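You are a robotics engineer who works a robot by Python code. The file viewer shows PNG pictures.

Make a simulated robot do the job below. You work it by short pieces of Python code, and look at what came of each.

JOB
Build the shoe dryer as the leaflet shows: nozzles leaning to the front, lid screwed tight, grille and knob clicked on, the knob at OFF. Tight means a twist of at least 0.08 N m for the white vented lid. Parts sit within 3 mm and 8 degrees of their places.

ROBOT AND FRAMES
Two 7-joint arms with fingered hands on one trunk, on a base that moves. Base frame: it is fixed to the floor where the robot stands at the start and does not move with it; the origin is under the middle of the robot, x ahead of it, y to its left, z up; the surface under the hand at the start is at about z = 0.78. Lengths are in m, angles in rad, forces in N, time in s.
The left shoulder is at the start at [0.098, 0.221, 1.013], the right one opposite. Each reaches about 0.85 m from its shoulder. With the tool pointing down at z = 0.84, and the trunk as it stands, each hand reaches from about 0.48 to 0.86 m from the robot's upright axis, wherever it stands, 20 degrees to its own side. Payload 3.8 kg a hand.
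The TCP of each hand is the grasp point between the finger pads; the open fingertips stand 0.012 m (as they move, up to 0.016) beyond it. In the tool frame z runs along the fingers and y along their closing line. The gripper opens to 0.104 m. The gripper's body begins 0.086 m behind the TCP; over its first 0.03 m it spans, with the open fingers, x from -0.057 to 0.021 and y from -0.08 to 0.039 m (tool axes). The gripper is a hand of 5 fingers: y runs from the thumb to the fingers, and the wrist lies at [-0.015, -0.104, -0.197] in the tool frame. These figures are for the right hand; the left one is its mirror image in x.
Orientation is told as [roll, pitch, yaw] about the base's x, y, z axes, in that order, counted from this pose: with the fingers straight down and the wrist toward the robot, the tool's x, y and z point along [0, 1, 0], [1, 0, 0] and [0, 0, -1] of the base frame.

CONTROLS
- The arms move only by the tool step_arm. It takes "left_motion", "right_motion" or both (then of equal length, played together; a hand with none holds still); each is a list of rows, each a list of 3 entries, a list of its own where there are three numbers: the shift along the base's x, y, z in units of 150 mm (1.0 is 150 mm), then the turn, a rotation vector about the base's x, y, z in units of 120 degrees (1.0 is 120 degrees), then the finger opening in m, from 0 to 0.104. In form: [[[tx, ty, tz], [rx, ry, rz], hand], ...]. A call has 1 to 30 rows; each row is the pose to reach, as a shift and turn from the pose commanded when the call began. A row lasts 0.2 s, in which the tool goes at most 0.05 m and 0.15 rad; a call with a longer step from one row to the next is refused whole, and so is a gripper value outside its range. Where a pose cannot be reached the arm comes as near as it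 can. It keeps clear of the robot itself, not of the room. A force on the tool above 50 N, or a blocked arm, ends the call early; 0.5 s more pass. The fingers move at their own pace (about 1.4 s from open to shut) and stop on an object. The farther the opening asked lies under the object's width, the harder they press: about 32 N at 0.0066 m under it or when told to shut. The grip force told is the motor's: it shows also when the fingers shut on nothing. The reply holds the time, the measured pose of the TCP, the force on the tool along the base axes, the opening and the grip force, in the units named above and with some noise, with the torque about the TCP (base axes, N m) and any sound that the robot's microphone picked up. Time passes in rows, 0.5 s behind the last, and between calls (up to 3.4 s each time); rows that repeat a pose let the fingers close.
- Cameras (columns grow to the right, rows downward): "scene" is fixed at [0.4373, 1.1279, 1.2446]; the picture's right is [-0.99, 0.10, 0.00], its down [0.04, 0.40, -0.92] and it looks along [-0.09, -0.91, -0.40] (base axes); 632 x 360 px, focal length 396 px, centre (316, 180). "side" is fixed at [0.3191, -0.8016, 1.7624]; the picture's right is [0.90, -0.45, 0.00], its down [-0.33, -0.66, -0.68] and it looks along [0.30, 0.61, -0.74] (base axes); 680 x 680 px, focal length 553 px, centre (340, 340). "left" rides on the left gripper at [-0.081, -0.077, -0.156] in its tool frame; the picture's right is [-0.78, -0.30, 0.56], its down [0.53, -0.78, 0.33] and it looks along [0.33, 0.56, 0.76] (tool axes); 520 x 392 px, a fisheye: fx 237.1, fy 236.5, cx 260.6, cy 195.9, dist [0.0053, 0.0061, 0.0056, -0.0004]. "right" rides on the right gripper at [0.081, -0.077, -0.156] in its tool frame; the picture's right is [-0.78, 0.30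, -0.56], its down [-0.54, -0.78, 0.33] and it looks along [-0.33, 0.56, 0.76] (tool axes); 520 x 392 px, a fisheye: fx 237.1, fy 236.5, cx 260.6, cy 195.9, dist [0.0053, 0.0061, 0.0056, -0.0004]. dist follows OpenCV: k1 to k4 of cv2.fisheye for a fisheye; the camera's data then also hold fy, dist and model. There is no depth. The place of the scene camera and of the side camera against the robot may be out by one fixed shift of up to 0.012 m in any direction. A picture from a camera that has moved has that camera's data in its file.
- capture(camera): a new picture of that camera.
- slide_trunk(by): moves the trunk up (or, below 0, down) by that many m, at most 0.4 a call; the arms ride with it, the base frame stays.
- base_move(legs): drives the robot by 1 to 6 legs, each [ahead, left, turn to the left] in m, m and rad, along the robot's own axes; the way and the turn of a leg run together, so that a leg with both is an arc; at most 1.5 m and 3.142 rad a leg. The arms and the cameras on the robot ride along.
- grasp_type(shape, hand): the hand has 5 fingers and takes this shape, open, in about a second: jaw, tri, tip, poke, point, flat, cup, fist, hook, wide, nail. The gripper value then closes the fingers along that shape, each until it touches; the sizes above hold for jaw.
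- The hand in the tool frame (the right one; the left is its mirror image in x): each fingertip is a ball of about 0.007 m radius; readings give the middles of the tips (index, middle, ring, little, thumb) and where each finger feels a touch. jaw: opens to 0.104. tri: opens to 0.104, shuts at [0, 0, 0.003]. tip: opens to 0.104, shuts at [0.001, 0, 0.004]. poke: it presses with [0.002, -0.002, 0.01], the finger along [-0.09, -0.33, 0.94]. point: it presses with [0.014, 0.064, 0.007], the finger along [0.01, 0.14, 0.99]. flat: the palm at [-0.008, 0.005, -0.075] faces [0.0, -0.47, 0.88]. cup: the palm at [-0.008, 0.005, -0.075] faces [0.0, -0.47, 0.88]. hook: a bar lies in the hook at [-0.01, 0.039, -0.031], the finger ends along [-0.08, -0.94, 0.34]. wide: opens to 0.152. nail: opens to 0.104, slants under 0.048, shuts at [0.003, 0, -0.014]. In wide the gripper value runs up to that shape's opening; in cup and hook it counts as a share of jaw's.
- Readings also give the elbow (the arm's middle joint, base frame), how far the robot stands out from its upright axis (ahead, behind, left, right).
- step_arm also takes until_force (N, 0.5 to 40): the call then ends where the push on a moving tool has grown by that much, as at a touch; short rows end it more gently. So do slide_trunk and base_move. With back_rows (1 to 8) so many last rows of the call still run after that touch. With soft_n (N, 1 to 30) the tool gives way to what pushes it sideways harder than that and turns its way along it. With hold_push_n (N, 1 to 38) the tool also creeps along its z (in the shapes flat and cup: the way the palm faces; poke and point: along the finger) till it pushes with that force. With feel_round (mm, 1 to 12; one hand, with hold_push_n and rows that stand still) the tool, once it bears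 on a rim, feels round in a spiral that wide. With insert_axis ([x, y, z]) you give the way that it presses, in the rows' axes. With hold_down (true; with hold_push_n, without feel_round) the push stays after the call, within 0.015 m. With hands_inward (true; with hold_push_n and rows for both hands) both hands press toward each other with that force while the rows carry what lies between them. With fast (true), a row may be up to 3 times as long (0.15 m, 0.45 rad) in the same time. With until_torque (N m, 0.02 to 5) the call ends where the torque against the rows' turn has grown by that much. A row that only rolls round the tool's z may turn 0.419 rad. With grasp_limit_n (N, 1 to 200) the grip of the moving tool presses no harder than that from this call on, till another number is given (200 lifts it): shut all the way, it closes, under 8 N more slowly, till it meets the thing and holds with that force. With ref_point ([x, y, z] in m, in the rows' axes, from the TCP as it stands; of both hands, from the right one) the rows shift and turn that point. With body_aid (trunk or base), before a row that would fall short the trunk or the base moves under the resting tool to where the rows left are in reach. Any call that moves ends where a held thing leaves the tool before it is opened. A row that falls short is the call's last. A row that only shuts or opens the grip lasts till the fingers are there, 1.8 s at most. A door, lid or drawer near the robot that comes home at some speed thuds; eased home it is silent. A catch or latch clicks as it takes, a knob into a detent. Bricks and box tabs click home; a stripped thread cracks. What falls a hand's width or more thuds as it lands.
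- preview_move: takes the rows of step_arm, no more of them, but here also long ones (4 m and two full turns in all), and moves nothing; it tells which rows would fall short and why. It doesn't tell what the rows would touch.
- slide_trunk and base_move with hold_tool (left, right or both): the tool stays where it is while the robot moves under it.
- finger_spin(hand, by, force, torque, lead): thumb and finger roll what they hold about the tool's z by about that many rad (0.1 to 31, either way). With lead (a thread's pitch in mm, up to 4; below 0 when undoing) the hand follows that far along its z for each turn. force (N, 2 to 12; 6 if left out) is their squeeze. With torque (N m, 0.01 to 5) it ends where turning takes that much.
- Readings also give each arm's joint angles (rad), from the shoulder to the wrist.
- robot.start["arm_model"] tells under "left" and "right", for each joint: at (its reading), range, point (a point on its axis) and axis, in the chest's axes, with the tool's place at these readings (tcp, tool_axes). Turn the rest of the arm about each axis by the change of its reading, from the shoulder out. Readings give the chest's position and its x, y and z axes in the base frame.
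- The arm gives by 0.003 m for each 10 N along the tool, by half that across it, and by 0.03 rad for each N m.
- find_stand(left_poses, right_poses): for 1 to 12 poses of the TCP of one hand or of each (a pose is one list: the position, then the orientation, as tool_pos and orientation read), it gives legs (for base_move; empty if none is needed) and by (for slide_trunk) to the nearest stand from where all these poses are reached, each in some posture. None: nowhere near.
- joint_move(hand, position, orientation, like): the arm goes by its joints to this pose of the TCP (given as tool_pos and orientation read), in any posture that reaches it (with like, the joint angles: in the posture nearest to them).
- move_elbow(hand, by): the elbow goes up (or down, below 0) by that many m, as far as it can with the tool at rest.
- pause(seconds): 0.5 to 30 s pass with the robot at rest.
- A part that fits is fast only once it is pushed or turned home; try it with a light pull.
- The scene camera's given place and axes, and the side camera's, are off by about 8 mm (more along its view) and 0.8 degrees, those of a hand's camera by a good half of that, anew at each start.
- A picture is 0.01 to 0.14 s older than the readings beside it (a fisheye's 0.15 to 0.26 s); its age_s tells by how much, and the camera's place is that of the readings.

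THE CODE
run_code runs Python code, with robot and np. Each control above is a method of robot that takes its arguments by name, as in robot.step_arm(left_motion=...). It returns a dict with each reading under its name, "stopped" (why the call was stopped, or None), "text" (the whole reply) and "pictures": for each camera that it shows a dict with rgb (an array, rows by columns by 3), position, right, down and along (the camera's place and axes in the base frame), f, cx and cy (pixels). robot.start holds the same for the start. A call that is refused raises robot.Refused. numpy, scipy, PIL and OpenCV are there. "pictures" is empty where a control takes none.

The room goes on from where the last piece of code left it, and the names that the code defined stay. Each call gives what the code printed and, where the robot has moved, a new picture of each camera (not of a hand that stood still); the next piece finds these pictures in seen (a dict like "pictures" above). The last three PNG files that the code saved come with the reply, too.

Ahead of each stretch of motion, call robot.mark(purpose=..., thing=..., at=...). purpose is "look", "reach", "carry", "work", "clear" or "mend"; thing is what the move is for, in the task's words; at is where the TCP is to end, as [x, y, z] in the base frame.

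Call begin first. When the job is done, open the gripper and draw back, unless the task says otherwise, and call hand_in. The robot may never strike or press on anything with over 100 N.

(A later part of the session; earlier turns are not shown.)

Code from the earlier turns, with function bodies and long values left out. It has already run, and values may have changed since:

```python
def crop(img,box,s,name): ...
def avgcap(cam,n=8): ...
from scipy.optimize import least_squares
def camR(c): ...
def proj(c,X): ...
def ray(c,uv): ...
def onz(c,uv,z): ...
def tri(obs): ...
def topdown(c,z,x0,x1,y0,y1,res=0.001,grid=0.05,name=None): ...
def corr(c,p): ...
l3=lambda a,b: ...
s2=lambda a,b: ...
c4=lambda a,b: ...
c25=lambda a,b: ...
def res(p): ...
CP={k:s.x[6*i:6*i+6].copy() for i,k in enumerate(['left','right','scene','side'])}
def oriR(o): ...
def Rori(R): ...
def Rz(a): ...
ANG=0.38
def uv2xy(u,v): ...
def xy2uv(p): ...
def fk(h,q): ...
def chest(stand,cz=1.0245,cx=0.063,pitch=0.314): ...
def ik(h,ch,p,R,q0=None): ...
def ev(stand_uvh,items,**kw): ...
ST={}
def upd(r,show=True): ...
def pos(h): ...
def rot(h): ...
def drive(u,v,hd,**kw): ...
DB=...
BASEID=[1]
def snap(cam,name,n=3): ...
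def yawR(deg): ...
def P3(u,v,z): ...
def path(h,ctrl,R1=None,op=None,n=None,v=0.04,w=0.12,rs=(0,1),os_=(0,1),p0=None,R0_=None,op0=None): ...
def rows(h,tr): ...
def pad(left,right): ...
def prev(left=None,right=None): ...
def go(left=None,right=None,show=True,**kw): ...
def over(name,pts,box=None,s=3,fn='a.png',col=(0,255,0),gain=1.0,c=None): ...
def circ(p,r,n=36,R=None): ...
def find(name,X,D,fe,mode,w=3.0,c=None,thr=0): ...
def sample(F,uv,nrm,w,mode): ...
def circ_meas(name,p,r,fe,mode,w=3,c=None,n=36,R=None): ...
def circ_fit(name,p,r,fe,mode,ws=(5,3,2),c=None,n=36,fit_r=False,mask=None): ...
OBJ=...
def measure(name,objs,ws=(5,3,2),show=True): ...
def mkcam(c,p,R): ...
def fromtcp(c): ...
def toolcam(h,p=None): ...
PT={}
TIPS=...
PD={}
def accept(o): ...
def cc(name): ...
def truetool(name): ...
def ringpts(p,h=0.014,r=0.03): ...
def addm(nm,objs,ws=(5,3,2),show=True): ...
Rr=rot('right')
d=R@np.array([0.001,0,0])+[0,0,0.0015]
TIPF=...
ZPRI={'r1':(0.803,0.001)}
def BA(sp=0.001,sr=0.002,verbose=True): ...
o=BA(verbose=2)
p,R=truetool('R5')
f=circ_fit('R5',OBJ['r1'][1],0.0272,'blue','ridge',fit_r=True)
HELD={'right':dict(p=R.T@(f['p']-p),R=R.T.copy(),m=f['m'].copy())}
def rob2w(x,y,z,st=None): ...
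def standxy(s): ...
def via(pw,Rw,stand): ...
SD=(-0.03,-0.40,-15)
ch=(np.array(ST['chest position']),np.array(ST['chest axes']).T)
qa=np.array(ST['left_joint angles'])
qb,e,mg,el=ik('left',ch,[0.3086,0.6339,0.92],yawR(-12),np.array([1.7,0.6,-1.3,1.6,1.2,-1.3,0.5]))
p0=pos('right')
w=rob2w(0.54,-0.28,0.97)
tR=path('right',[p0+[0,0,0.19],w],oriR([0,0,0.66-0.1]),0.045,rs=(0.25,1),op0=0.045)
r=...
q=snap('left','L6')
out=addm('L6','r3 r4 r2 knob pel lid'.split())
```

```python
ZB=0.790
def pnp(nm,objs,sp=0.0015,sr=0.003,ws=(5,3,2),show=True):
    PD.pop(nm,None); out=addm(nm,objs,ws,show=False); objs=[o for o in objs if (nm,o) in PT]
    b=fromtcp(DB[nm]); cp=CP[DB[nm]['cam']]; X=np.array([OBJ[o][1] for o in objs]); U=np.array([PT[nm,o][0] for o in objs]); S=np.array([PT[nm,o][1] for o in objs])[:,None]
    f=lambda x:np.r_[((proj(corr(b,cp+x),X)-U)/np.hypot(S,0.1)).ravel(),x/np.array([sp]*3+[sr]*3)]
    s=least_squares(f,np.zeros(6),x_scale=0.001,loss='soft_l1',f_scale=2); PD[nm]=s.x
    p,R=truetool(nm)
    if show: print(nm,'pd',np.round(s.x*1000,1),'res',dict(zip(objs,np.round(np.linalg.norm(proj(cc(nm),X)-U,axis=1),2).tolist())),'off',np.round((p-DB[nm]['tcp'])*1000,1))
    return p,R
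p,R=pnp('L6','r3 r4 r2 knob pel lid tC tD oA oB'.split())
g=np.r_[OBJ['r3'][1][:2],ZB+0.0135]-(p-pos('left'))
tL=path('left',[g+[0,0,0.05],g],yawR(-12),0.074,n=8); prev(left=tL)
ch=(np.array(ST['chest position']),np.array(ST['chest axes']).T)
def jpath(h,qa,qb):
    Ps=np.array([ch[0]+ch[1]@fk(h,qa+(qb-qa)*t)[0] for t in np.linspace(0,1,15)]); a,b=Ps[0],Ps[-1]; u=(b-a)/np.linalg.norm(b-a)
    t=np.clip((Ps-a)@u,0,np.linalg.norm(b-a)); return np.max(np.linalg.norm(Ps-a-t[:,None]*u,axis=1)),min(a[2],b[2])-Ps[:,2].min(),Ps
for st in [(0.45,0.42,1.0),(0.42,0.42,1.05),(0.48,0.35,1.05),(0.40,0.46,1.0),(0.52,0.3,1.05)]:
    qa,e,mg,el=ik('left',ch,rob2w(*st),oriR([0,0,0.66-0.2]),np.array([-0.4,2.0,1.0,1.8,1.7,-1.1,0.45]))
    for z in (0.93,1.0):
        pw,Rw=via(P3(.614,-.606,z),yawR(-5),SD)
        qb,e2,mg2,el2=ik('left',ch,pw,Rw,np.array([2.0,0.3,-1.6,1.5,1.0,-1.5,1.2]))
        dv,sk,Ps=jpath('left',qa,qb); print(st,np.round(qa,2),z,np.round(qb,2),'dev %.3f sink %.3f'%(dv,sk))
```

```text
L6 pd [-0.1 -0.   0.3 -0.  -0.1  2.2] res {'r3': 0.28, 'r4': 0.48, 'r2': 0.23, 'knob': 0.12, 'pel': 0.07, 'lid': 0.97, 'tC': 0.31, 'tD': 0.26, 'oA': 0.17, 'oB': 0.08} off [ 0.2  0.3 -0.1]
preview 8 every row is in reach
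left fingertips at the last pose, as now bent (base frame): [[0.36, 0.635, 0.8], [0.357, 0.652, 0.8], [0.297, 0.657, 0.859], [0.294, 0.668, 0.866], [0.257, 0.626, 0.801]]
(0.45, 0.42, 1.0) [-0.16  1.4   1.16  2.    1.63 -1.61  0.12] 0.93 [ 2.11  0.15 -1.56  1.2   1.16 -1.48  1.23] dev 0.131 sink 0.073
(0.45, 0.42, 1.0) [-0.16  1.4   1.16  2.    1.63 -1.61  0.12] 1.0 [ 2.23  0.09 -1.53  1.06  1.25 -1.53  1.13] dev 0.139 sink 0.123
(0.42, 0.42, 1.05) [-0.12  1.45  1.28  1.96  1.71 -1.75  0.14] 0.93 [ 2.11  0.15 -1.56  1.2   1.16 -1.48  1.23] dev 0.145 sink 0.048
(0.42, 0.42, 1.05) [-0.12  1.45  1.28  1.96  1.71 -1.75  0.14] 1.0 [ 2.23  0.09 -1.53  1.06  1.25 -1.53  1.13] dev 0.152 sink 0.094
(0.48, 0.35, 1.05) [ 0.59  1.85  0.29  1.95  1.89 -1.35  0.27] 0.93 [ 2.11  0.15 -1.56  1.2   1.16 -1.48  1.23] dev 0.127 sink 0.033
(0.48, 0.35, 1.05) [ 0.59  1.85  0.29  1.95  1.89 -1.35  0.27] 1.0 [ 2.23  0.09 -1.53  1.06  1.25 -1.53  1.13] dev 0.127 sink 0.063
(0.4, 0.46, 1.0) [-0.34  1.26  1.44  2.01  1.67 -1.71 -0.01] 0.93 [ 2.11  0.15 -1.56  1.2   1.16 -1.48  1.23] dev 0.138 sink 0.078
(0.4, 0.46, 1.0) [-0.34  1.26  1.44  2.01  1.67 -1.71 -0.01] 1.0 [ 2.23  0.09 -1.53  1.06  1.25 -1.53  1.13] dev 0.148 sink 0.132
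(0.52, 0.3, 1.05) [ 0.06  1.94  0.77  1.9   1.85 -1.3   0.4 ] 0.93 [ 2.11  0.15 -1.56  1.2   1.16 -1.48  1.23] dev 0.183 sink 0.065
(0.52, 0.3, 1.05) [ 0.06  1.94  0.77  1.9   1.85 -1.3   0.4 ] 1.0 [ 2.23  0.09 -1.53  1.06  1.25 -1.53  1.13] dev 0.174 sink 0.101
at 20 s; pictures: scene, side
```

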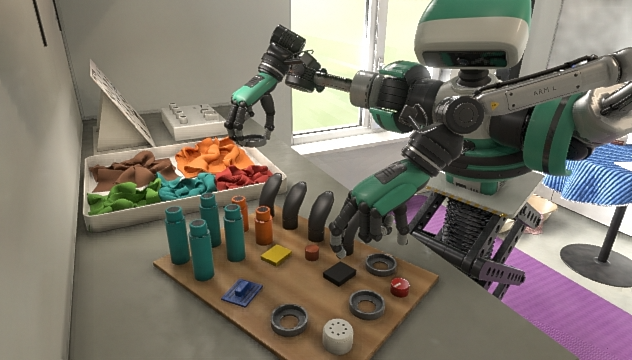

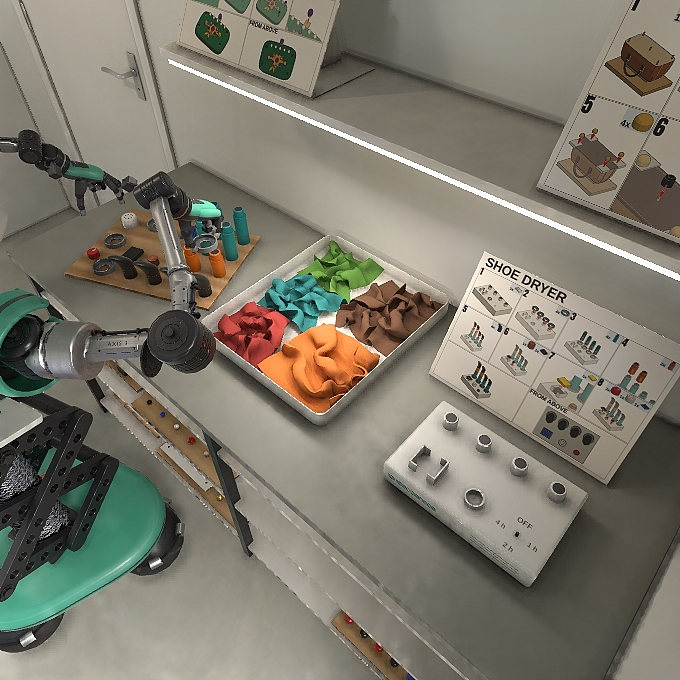

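```python
def setop(tr,op,i=0): return [(p,R,(o if k<i else op)) for k,(p,R,o) in enumerate(tr)]
tL=setop(path('left',[g+[0,0,0.05],g],yawR(-12),n=8),0.074)
robot.mark(purpose='reach',thing='grey ring',at=list(map(float,g)))
r=go(left=tL+[tL[-1]]+setop([tL[-1]]*2,0.045),grasp_limit_n=14); print(r['left_fingertips'],r['left_joint angles'])
q=snap('left','L7'); snap('scene','C7')
p,R=pnp('L7','r4 r2 knob pel'.split())
f=circ_fit('L7',OBJ['r3'][1],0.0272,'blue','ridge',fit_r=True); print('ring',f['p'],f['r'],f['rms'],f['frac'],'in tool',R.T@(f['p']-p))
HELD['left']=dict(p=R.T@(f['p']-p),R=R.T.copy(),m=f['m'].copy())
over('L7',[f['m'],p+q['tips']@R.T],box=(180,150,340,330),s=6,fn='a.png',gain=1.3)
```

```text
t 23.5 stopped: None | base [-0.1019, 0.1669, 0.66]
   left [0.3096, 0.6346, 0.8026] [-0.003, -0.001, 0.17] F [-0.7, -0.8, 0.8] T [0.0, -0.05, -0.01] op 0.0495 g 14.1 elb [0.15 0.66] 1.12
   right [0.4976, 0.2763, 0.971] [-0.001, -0.001, 0.568] F [0.4, 0.3, -0.3] T [0.03, 0.03, 0.01] op 0.0506 g 14.5 elb [ 0.3  -0.22] 1.05
   >> ['left_mean force: [-0.09, 0.17, 0.04]', 'left_touch: [[-0.008, 0.0269, 0.0042], [0.0082, 0.0271, 0.0036], -, -, [-0.0004, -0.0297, 0.0033]]', 'right_mean force: [0.09, 0.1, -0.15]', 'right_touch: [[0.0067, 0.0299, 0.0038], [-0.008, 0.0297, 0.0039], -, -, [0.0016, -0.026, 0.003]]', "left joints allow a turn about the tool's z of: [1.396, -1.047]"]
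   err left [ 1.1  1.  -1. ] [-0.16 -0.09 -0.03]
[[-0.0096, 0.0315, 0.0039], [0.0087, 0.0307, 0.0039], [0.0253, -0.0068, -0.0612], [0.036, -0.0066, -0.0669], [0.0003, -0.0341, 0.0024]] [-0.717, 2.412, 0.855, 1.827, 1.478, -0.604, 0.677]
L7 pd [ 0.9 -0.4 -1.  -0.3 -1.5  0.5] res {'r4': 0.06, 'r2': 0.07, 'knob': 0.13, 'pel': 0.45} off [-0.3 -1.1  0.5]
ring [0.3085 0.6333 0.8036] 0.026970535984602553 0.4022633519578472 0.6666666666666666 in tool [-0.0001 -0.0008 -0.0005]
at 24 s; pictures: scene, left, side, a.png
```

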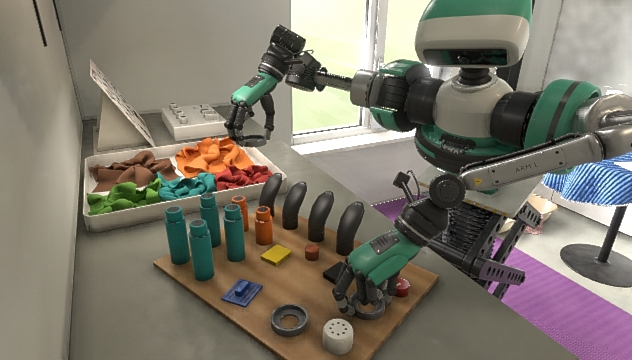

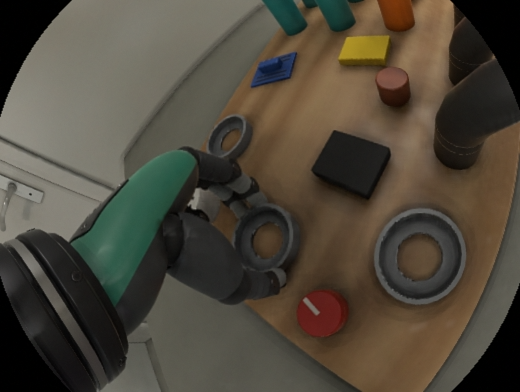

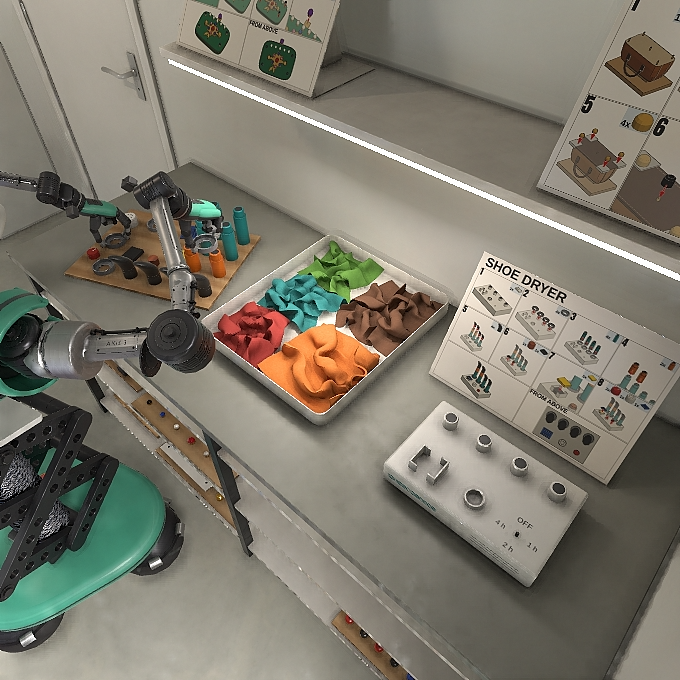

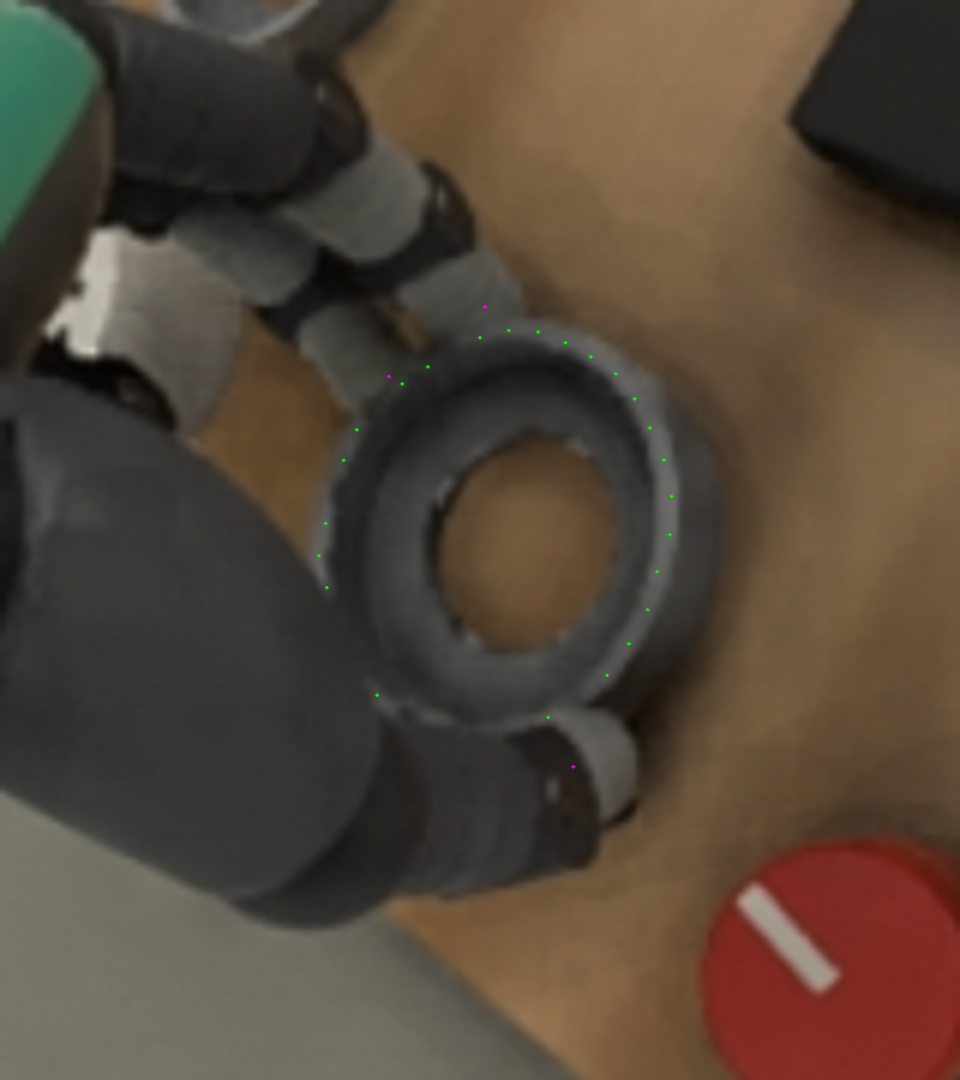

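```python
p0=pos('left'); w=rob2w(0.46,0.36,1.06)
tL=path('left',[p0+[0,0,0.12],w],oriR([0,0,0.66-0.2]),rs=(0.2,1))
robot.mark(purpose='carry',thing='grey ring',at=list(map(float,w)))
r=go(left=tL); print(r['left_joint angles'])
ch=(np.array(ST['chest position']),np.array(ST['chest axes']).T); qa=np.array(ST['left_joint angles'])
for tg in [(.614,-.606,0.92),(.58,-.56,0.92),(.58,-.56,0.95),(.55,-.5,0.92)]:
    pw,Rw=via(P3(*tg),yawR(-5),SD)
    qb,e2,mg2,el2=ik('left',ch,pw,Rw,np.array([2.0,0.3,-1.6,1.5,1.0,-1.5,1.2]))
    dv,sk,Ps=jpath('left',qa,qb); print(tg,pw,np.round(qb,2),'dev %.3f sink %.3f'%(dv,sk))
print(Ps)
```

```text
t 26.8 stopped: None | base [-0.1019, 0.1669, 0.66]
   left [0.0391, 0.7326, 1.0589] [0.006, -0.001, 0.459] F [0.1, 0.3, 0.7] T [0.05, -0.01, -0.01] op 0.0492 g 14.2 elb [-0.05  0.72] 1.05
   right [0.4975, 0.2763, 0.9711] [-0.001, -0.001, 0.568] F [0.2, 0.0, 0.0] T [0.04, -0.02, 0.0] op 0.0505 g 14.1 elb [ 0.3  -0.22] 1.05
   >> ['left_touch: [[-0.008, 0.0269, 0.004], [0.0073, 0.0271, 0.0043], -, -, [-0.0003, -0.0303, 0.0034]]', 'right_touch: [[0.0072, 0.0305, 0.0042], [-0.0079, 0.0318, 0.0042], -, -, [0.0002, -0.0261, 0.0035]]', "left joints allow a turn about the tool's z of: [1.745, -2.269]"]
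   err left [-1.7 -0.7 -1.1] [ 0.33  0.1  -0.06]
[0.072, 1.63, 0.986, 1.97, 1.751, -1.602, 0.297]
(0.614, -0.606, 0.92) [0.4514 0.5555 0.92  ] [ 2.1   0.16 -1.56  1.22  1.14 -1.47  1.24] dev 0.148 sink 0.036
(0.58, -0.56, 0.92) [0.3942 0.5562 0.92  ] [ 2.15  0.35 -1.61  1.53  1.19 -1.5   1.37] dev 0.112 sink 0.007
(0.58, -0.56, 0.95) [0.3942 0.5562 0.95  ] [ 2.21  0.34 -1.59  1.5   1.24 -1.52  1.33] dev 0.110 sink 0.017
(0.55, -0.5, 0.92) [0.3283 0.5685 0.92  ] [ 2.19  0.57 -1.61  1.82  1.21 -1.53  1.43] dev 0.085 sink 0.000
[[0.0394 0.7323 1.0595]
 [0.0342 0.7477 1.0393]
 [0.0377 0.7571 1.0172]
 [0.0506 0.76   0.9954]
 [0.0723 0.7561 0.9757]
 [0.1012 0.7455 0.9596]
 [0.135  0.7282 0.9478]
 [0.1709 0.7049 0.9403]
 [0.2061 0.6771 0.936 ]
 [0.2384 0.6469 0.9335]
 [0.2662 0.6171 0.9313]
 [0.2888 0.5911 0.9282]
 [0.3063 0.5724 0.9243]
 [0.3193 0.5641 0.9207]
 [0.3283 0.5686 0.92  ]]
at 27 s; pictures: scene, left, side
```

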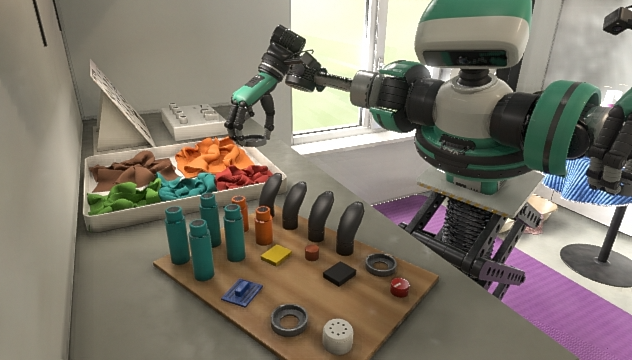

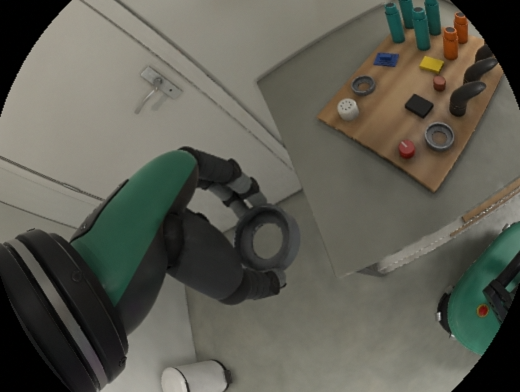

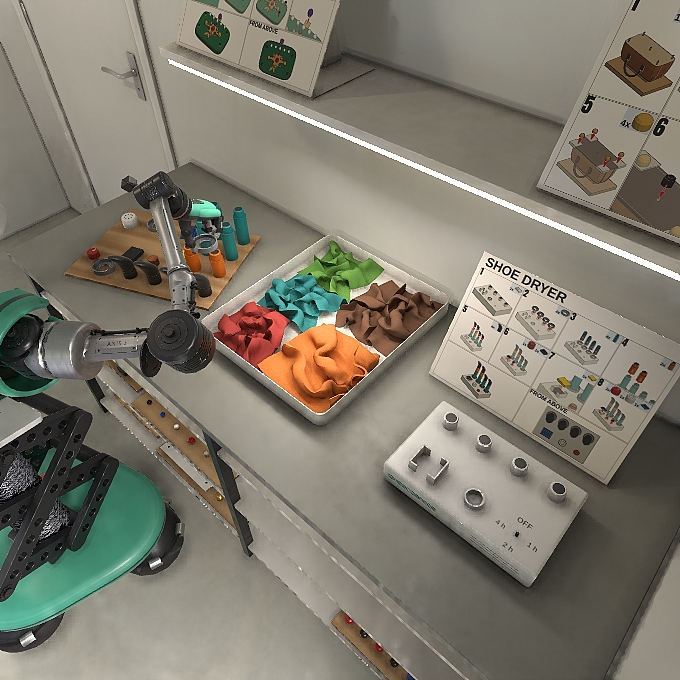

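```python
pw,Rw=via(P3(.57,-.55,0.955),yawR(-5),SD)
qb,e2,mg2,el2=ik('left',ch,pw,Rw,np.array([2.0,0.3,-1.6,1.5,1.0,-1.5,1.2])); print(jpath('left',qa,qb)[:2],qb)
robot.mark(purpose='carry',thing='grey rings',at=list(map(float,P3(.57,-.55,0.955))))
r=upd(robot.joint_move(hand='left',position=list(map(float,pw)),orientation=list(map(float,Rori(Rw))),like=[float(x) for x in qb])); print(r['left_joint angles'])
q=snap('left','L8')
if r['left_joint angles'][2]<0:
    r=drive(*SD); BASEID[0]+=1; print(r['stands out'])
    snap('left','L9'); snap('right','R9'); snap('side','S9')
    over('L9',[HELD['left']['m']],fn='a.png',gain=1.1); over('R9',[HELD['right']['m']],fn='b.png')
```

```text
(np.float64(0.10203632543094505), np.float64(0.013630997214359897)) [ 2.2307  0.3753 -1.5964  1.5595  1.2621 -1.5371  1.3511]
Traceback (most recent call last):
  File "code25", line 5, in <module>
    r=upd(robot.joint_move(hand='left',position=list(map(float,pw)),orientation=list(map(float,Rori(Rw))),like=[float(x) for x in qb])); print(r['left_joint angles'])
          ~~~~~~~~~~~~~~~~^^^^^^^^^^^^^^^^^^^^^^^^^^^^^^^^^^^^^^^^^^^^^^^^^^^^^^^^^^^^^^^^^^^^^^^^^^^^^^^^^^^^^^^^^^^^^^^^^^^^^^^^^^^^
Refused: it found no way there; nothing moved
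at 27 s; pictures: scene, side
```

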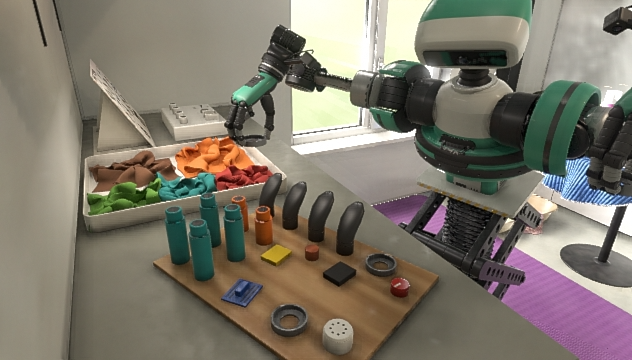

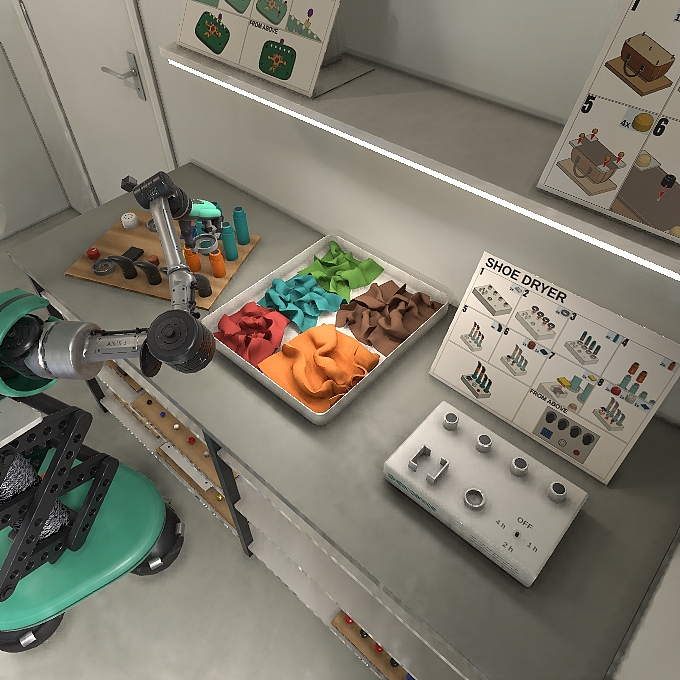

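```python
pw,Rw=via(P3(.614,-.685,0.9),yawR(-5),SD)
def pv(ctrl,Rw):
    t=path('left',ctrl,Rw,v=0.06); r=robot.preview_move(left_motion=rows('left',t)); print(r['text'].split('\n')[0][:330])
pv([pw],Rw)
pv([rob2w(0.45,0.2,1.06),pw],Rw)
pv([rob2w(0.42,0.40,0.85),rob2w(0.42,0.1,0.9),pw],Rw)
pv([rob2w(0.35,0.35,0.95),rob2w(0.42,0.1,0.95),pw],Rw)
pv([rob2w(0.35,0.35,1.1),rob2w(0.42,0.1,1.1),pw],Rw)
pv([rob2w(0.7,0.4,1.0),pw],Rw)
pv([rob2w(0.7,0.4,1.0),rob2w(0.72,0.25,0.95)],Rw)
for x,y in[(0.62,0.1),(0.70,0.1),(0.65,0.0),(0.7,-0.05)]:
    print(x,y,robot.find_stand(left_poses=[[*map(float,rob2w(x,y,0.95)),0,0,0.75]])['text'])
for x,y in[(0.62,-0.1),(0.70,-0.1),(0.65,0.0),(0.7,0.05)]:
    print('R',x,y,robot.find_stand(right_poses=[[*map(float,rob2w(x,y,0.95)),0,0,0.57]])['text'])
```

```text
left hand would fall short: row 8, 9, 10, 11, 12 (row 8: joint 2 at its end (1 is at the shoulder); short by 0.041 m and 0.017 rad; another posture of the arm reaches the last pose; with body_aid the robot looks for a place from which the rows are in reach)
left hand would fall short: row 8, 9, 10, 11, 12, 13 (row 8: joint 2 at its end (1 is at the shoulder); short by 0.014 m and 0.0 rad; another posture of the arm reaches the last pose; with body_aid the robot looks for a place from which the rows are in reach)
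left hand would fall short: row 6, 7, 8, 9 (row 6: joint 4 at its end (1 is at the shoulder); short by 0.017 m and 0.017 rad; another posture of the arm reaches the last pose; with body_aid the robot looks for a place from which the rows are in reach)
left hand would fall short: row 5, 6, 7 (row 5: joint 4 at its end (1 is at the shoulder); short by 0.053 m and 0.035 rad; another posture of the arm reaches the last pose; with body_aid the robot looks for a place from which the rows are in reach)
left hand would fall short: row 10, 11, 12, 13, 14, 15, 16 (row 10: joint 2 at its end (1 is at the shoulder); short by 0.021 m and 0.017 rad; another posture of the arm reaches the last pose; with body_aid the robot looks for a place from which the rows are in reach)
left hand would fall short: row 9, 10, 11, 12, 13, 14 (row 9: joint 2 at its end (1 is at the shoulder); short by 0.03 m and 0.017 rad; another posture of the arm reaches the last pose; with body_aid the robot looks for a place from which the rows are in reach)
every row is in reach
0.62 0.1 legs: []
by: 0.0
0.7 0.1 legs: [[0.0, 0.0, -0.262]]
by: 0.0
0.65 0.0 legs: [[0.0, -0.075, 0.0]]
by: 0.0
0.7 -0.05 legs: [[0.0, -0.075, 0.0], [0.0, 0.0, -0.262]]
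by: 0.0
R 0.62 -0.1 legs: []
by: 0.0
R 0.7 -0.1 legs: [[0.0, 0.0, 0.262]]
by: 0.0
R 0.65 0.0 legs: [[0.0, 0.075, 0.0]]
by: 0.0
R 0.7 0.05 legs: [[0.075, 0.075, 0.0]]
by: 0.0
at 27 s; pictures: scene, side
```

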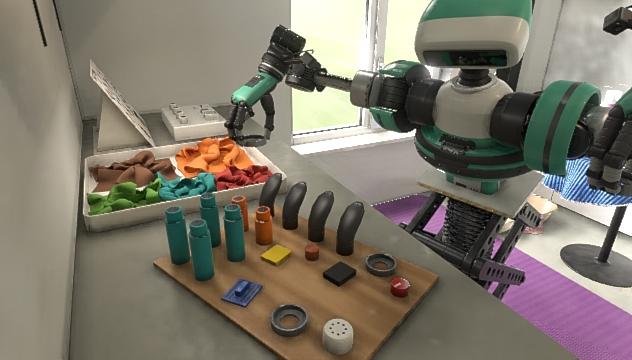

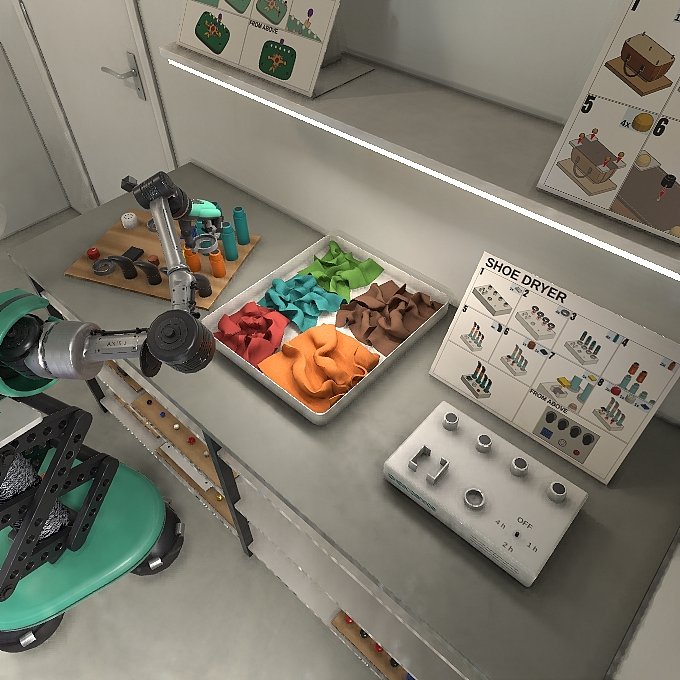

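```python
robot.mark(purpose='carry',thing='grey rings',at=list(map(float,P3(.614,-.606,0.9))))
r=drive(*SD); BASEID[0]+=1; print(r['stands out'])
snap('left','L9'); snap('right','R9'); snap('side','S9')
pw=P3(.614,-.685,0.9); Rw=yawR(-5)
for ctrl in ([rob2w(0.46,0.36,0.9),rob2w(0.48,0.1,0.92)],[rob2w(0.46,0.3,0.9)],[rob2w(0.46,0.2,0.92)],[rob2w(0.44,0.36,0.92),rob2w(0.46,0.1,0.95)],[rob2w(0.44,0.30,0.95),rob2w(0.46,0.1,0.95)],[rob2w(0.46,0.40,0.88),rob2w(0.5,0.2,0.9)],[rob2w(0.42,0.40,0.9),rob2w(0.47,0.15,0.92)]):
    pv(ctrl+[pw],Rw)
over('R9',[HELD['right']['m']],fn='b.png')
```

```text
leg [-0.0027 -0.6001] -0.5417993877991494 goal [ 0.1205 -0.3826] 0.1182006122008506
t 30.9 stopped: None | base [0.1227, -0.3715, 0.131]
   left [0.5253, 0.0451, 1.0604] [0.006, 0.0, -0.065] F [0.5, 0.9, 0.3] T [0.0, -0.04, -0.01] op 0.0488 g 14.5 elb [0.22 0.07] 1.05
   right [0.6929, -0.5796, 0.972] [-0.001, 0.0, 0.045] F [0.2, 1.0, -0.6] T [-0.02, -0.01, 0.0] op 0.0509 g 14.2 elb [ 0.05 -0.92] 1.05
   >> ['left_touch: [[-0.0076, 0.0266, 0.0041], [0.0079, 0.0265, 0.0038], -, -, [0.0003, -0.0307, 0.003]]', 'right_touch: [[0.006, 0.0304, 0.0045], [-0.0068, 0.0316, 0.0043], -, -, [-0.0003, -0.0261, 0.003]]']
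[0.603, 0.36, 0.576, 0.561]
every row is in reach
left hand would fall short: row 9, 10, 11, 12, 13 (row 9: joint 2 at its end (1 is at the shoulder); short by 0.046 m and 0.035 rad; another posture of the arm reaches the last pose; with body_aid the robot looks for a place from which the rows are in reach)
left hand would fall short: row 9, 10, 11, 12, 13 (row 9: joint 2 at its end (1 is at the shoulder); short by 0.053 m and 0.035 rad; another posture of the arm reaches the last pose; with body_aid the robot looks for a place from which the rows are in reach)
every row is in reach
left hand would fall short: row 9, 10, 11, 12, 13, 14 (row 9: joint 2 at its end (1 is at the shoulder); short by 0.022 m and 0.0 rad; another posture of the arm reaches the last pose; with body_aid the robot looks for a place from which the rows are in reach)
every row is in reach
every row is in reach
at 31 s; pictures: scene, right, left, side, b.png
```

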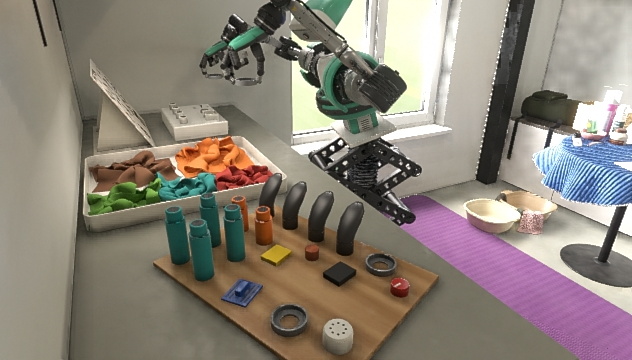

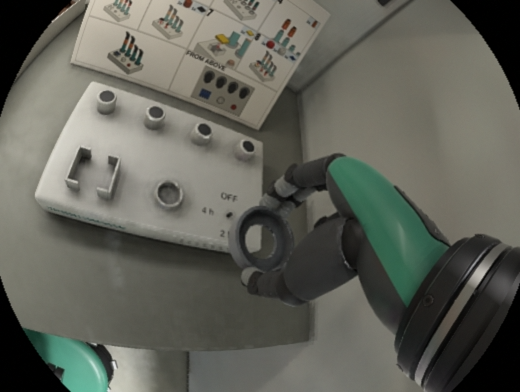

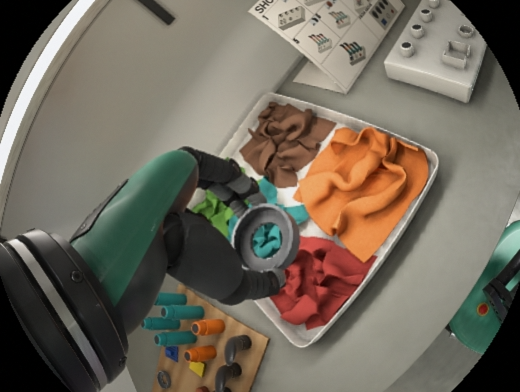

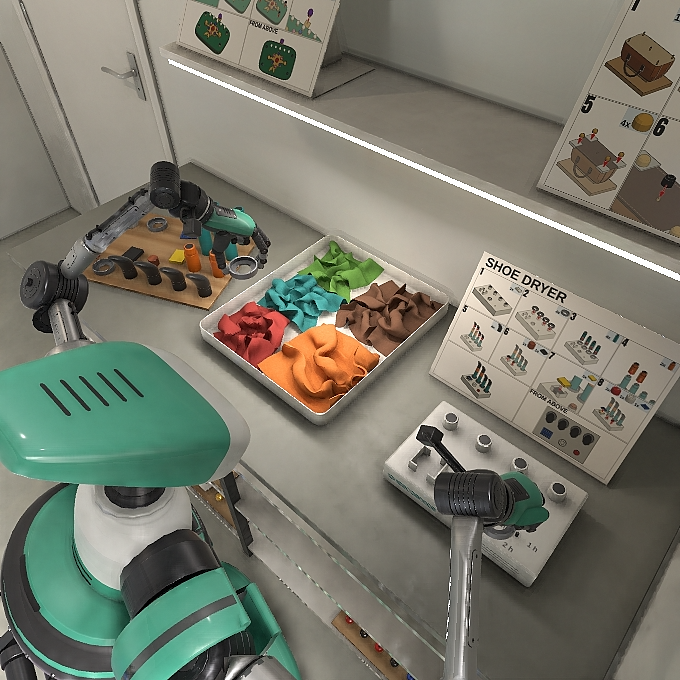

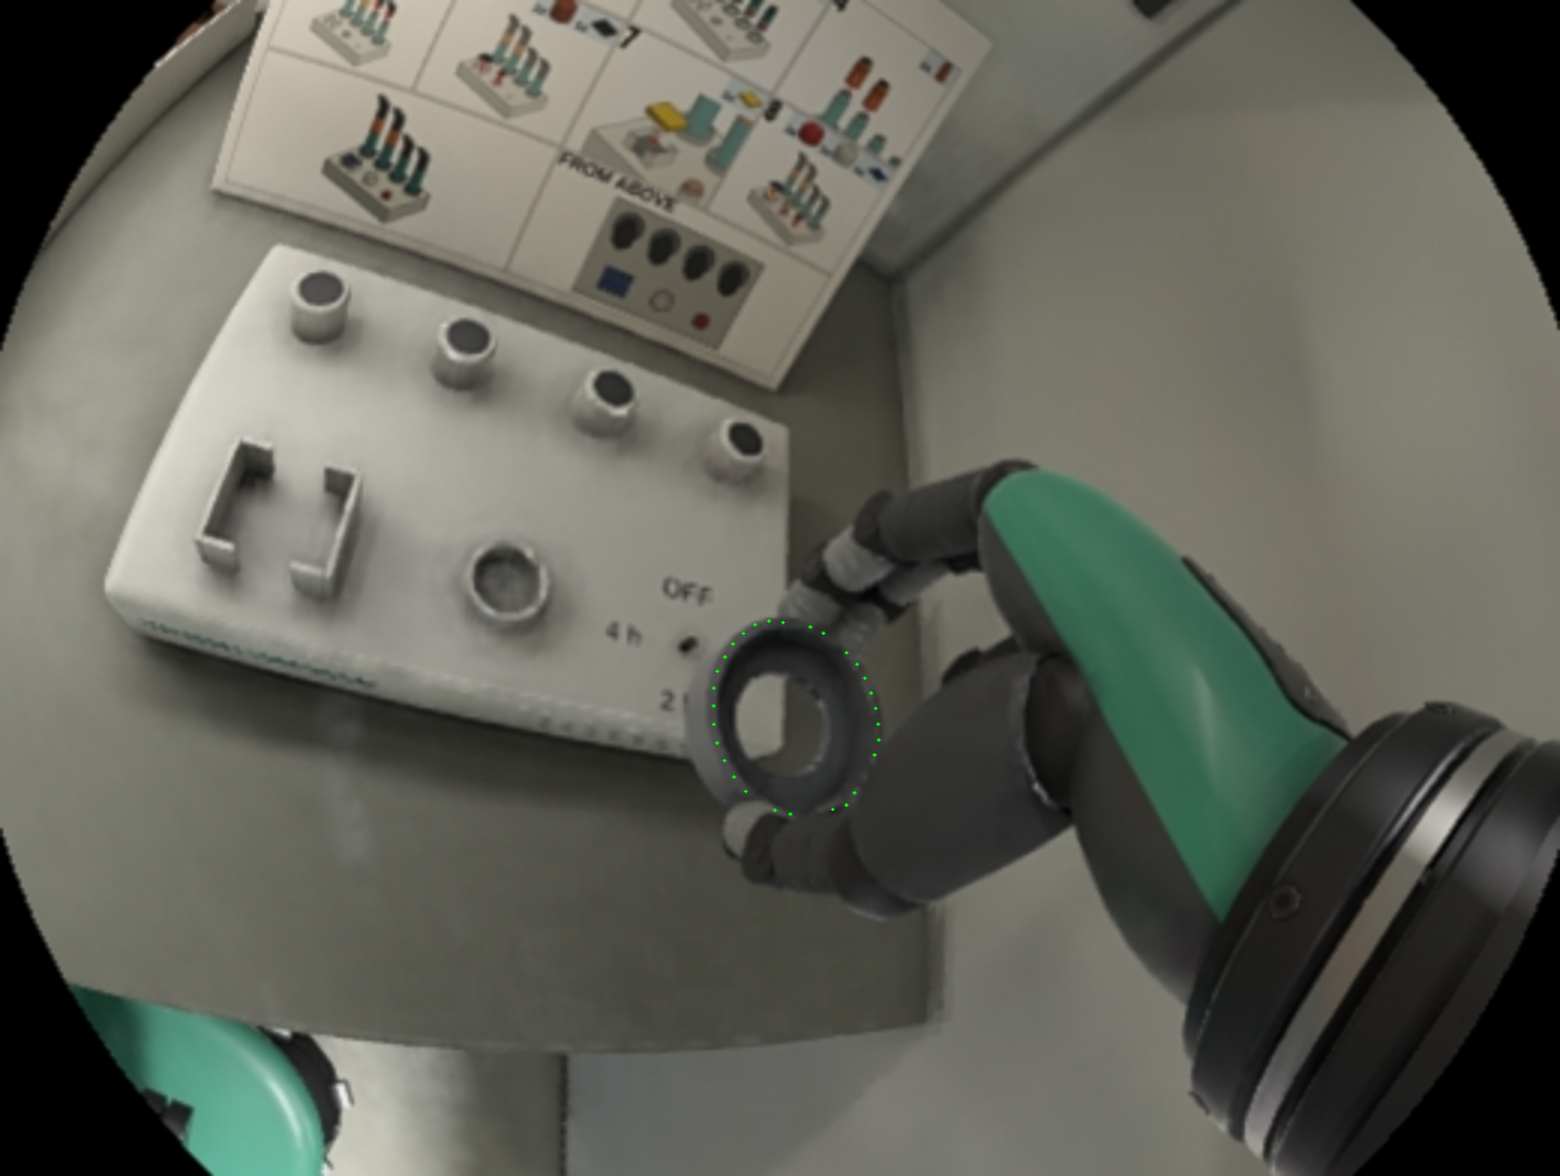

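```python
ini={'s1':(l3(320,289),(370+325/4,390+110/4)),'s2':(l3(467,337),(370+460/4,390+199/4)),'s3':(l3(613,387),(370+601/4,390+291/4)),'s4':(l3(745,438),(370+756/4,390+393/4))}
for k,(a,b) in ini.items():
    X,e=tri([(cc('R9'),a),(cc('S0'),b)]); OBJ[k]=['sp',X]; print(k,X,e)
SS=['s1','s2','s3','s4']
addm('R9',SS); addm('S0',SS,ws=(3,2,2)); addm('L9',SS[:3],ws=(4,3,2)); addm('R6','tA tB tC tD oA oB r2 pel'.split(),show=False)
for k in [k for k in PT if k[1]=='lid']: PT[k]=(PT[k][0],1.0)
accept(BA(verbose=2)); print({k:np.round(OBJ[k][1],4).tolist() for k in SS})
pw=np.r_[OBJ['s1'][1][:2],0.90]; ctrl=[rob2w(0.44,0.39,0.89),rob2w(0.47,0.12,0.93),pw]
tL=path('left',ctrl,yawR(-10),n=20); prev(left=tL)
```

```text
s1 [ 0.7881 -0.341   0.8633] [array([0., 0.]), array([-0., -0.])]
s2 [ 0.8202 -0.409   0.8572] [array([0.1, 0.4]), array([-0. , -0.3])]
s3 [ 0.8469 -0.4799  0.8603] [array([0. , 0.5]), array([ 0.1, -0.4])]
s4 [ 0.8776 -0.5509  0.8574] [array([-0.1,  0.5]), array([ 0.1, -0.5])]
R9 s1 [ 0.6 -0.1] r 0.0105 rms 0.06 frac 1.00
R9 s2 [1.1 0.2] r 0.0107 rms 0.09 frac 1.00
R9 s3 [ 0.3 -0.4] r 0.0104 rms 0.12 frac 1.00
R9 s4 [ 0.8 -0.3] r 0.0104 rms 0.11 frac 1.00
S0 s1 [-0.1 -0.3] r 0.0108 rms 0.08 frac 1.00
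S0 s2 [-1.  -0.6] r 0.0110 rms 0.14 frac 1.00
S0 s3 [-0.9 -1.7] r 0.0109 rms 0.09 frac 1.00
S0 s4 [-1.5 -0.8] r 0.0108 rms 0.07 frac 1.00
L9 s1 [-1.4  4.8] r 0.0099 rms 0.06 frac 1.00
L9 s2 [ 0.7 -3.2] r 0.0101 rms 0.06 frac 1.00
L9 s3 [-1.5  0.6] r 0.0099 rms 0.07 frac 1.00
cost 56.8 n 366
  left [ 1.2  1.9  4.3 -4.1  0.5 -3.2]
  right [-3.7  0.4 -0.4  7.7 -6.7  1.1]
  scene [ -8.9   1.1  -5.5  -8.9   1.7 -10.7]
  side [ 2.6  0.3 -3.2  0.9 -4.8  1.8]
   C1 0.16 
   L0 0.17 [ 0.2 -0.1  0.2 -0.1  0.8 -1. ]
   L1 0.19 [-0.4  0.1 -0.6  0.6  0.3 -2.4]
   L2 0.24 [ 1.9 -0.1  1.2 -1.   0.1  1.7]
   L6 0.19 [-0.2  0.   0.6 -0.2  0.2  1.4]
   L7 0.09 [ 0.6 -0.2 -0.7  0.3 -0.3  0.3]
   L9 0.05 [-0.2  0.1  0.1  0.  -0.2 -0.9]
   R0 0.10 [-0.5 -0.4  0.   0.7 -0.5 -0.1]
   R1 0.18 [-1.3  0.2 -1.6 -0.4 -2.2 -1.4]
   R2 0.19 [ 0.6 -0.9  1.1  0.5 -1.5  0.4]
   R3 0.10 [ 0.9  0.  -1.   0.4  0.9 -0.7]
   R4 0.26 [ 0.2  0.2  0.7 -0.6  1.2  1.3]
   R5 0.12 [-0.3 -0.1 -0.   1.2  0.3  0.1]
   R6 0.11 [-0.5  0.4 -0.2 -0.4  0.7  0.5]
   R9 0.02 [ 0.2  0.1 -0.1 -0.4  0.1  0.5]
   S0 0.06 
   S1 0.17 
 tips [-1.8 -0.4 -2.   1.1  2.8  0.3 -0.6 -0.2 -0.  -0.7 -1.5  1.6] [-0.8 -0.  -0.1 -0.2 -0.6  0.6  0.3  0.1]
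{'s1': [0.7912, -0.339, 0.8596], 's2': [0.8195, -0.4096, 0.8595], 's3': [0.8479, -0.4804, 0.8595], 's4': [0.8763, -0.551, 0.8595]}
preview 20 every row is in reach
left fingertips at the last pose, as now bent (base frame): [[0.823, -0.342, 0.895], [0.82, -0.324, 0.895], [0.782, -0.316, 0.964], [0.778, -0.304, 0.969], [0.757, -0.346, 0.896]]
at 31 s; pictures: scene, side
```

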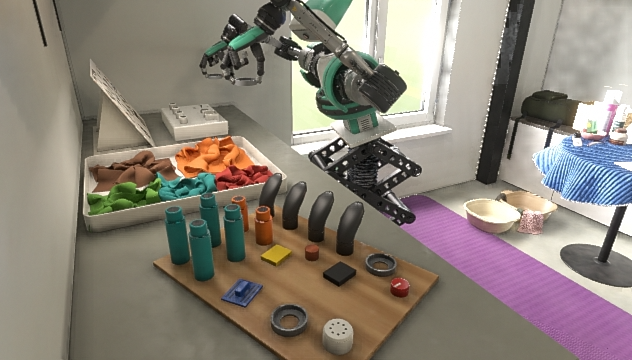

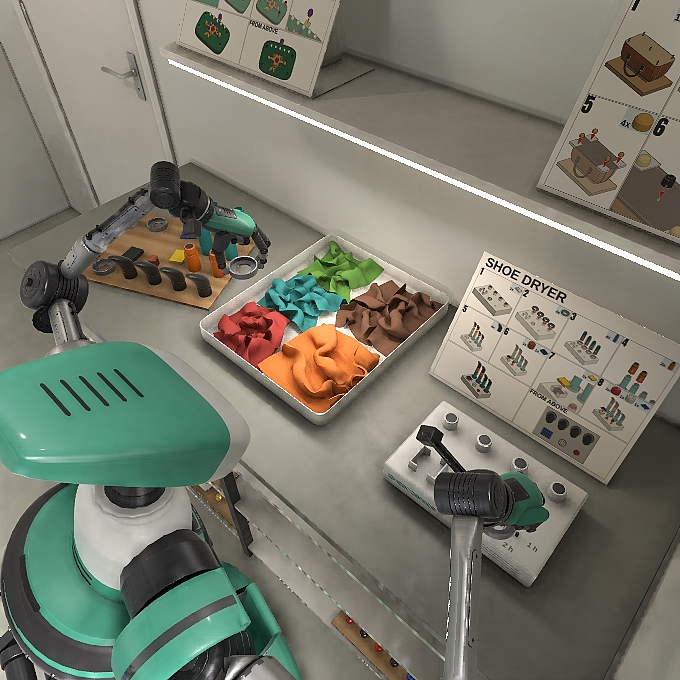

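```python
pw=np.r_[OBJ['s1'][1][:2],0.905]; ctrl=[rob2w(0.44,0.39,0.895),rob2w(0.47,0.12,0.935),pw]
tL=path('left',ctrl,yawR(-10),n=20); r=prev(left=tL)
if r['text'].startswith('every'):
    robot.mark(purpose='carry',thing='grey ring',at=list(map(float,pw)))
    r=go(left=tL); print(r['left_joint angles'])
    snap('left','L10'); snap('right','R10'); snap('side','S10')
    over('L10',[HELD['left']['m']]+[circ(OBJ[k][1],0.0105)[0] for k in SS],fn='a.png',gain=1.1)
```

```text
preview 20 every row is in reach
left fingertips at the last pose, as now bent (base frame): [[0.823, -0.342, 0.9], [0.82, -0.324, 0.9], [0.782, -0.316, 0.969], [0.778, -0.304, 0.974], [0.757, -0.346, 0.901]]
t 36.7 stopped: None | base [0.1227, -0.3714, 0.131]
   left [0.7898, -0.3403, 0.9056] [0.003, -0.003, 0.21] F [0.3, 1.0, 0.5] T [-0.03, -0.01, 0.02] op 0.0488 g 13.9 elb [ 0.41 -0.28] 0.99
   right [0.6929, -0.5796, 0.972] [-0.001, 0.0, 0.045] F [0.4, 0.4, -0.5] T [0.01, -0.03, 0.0] op 0.0509 g 13.7 elb [ 0.05 -0.92] 1.05
   >> ['left_touch: [[-0.0081, 0.0273, 0.0038], [0.008, 0.0266, 0.0039], -, -, [0.0001, -0.0288, 0.0031]]', 'right_touch: [[0.0062, 0.0297, 0.0039], [-0.0067, 0.0312, 0.0031], -, -, [-0.0009, -0.0255, 0.0032]]', "left joints allow a turn about the tool's z of: [1.571, -0.873]"]
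   err left [-1.4 -1.3  0.6] [ 0.2  -0.13  0.26]
[1.78, 0.065, -1.143, 1.223, 0.728, -1.627, 1.04]
at 37 s; pictures: scene, left, side, a.png
```

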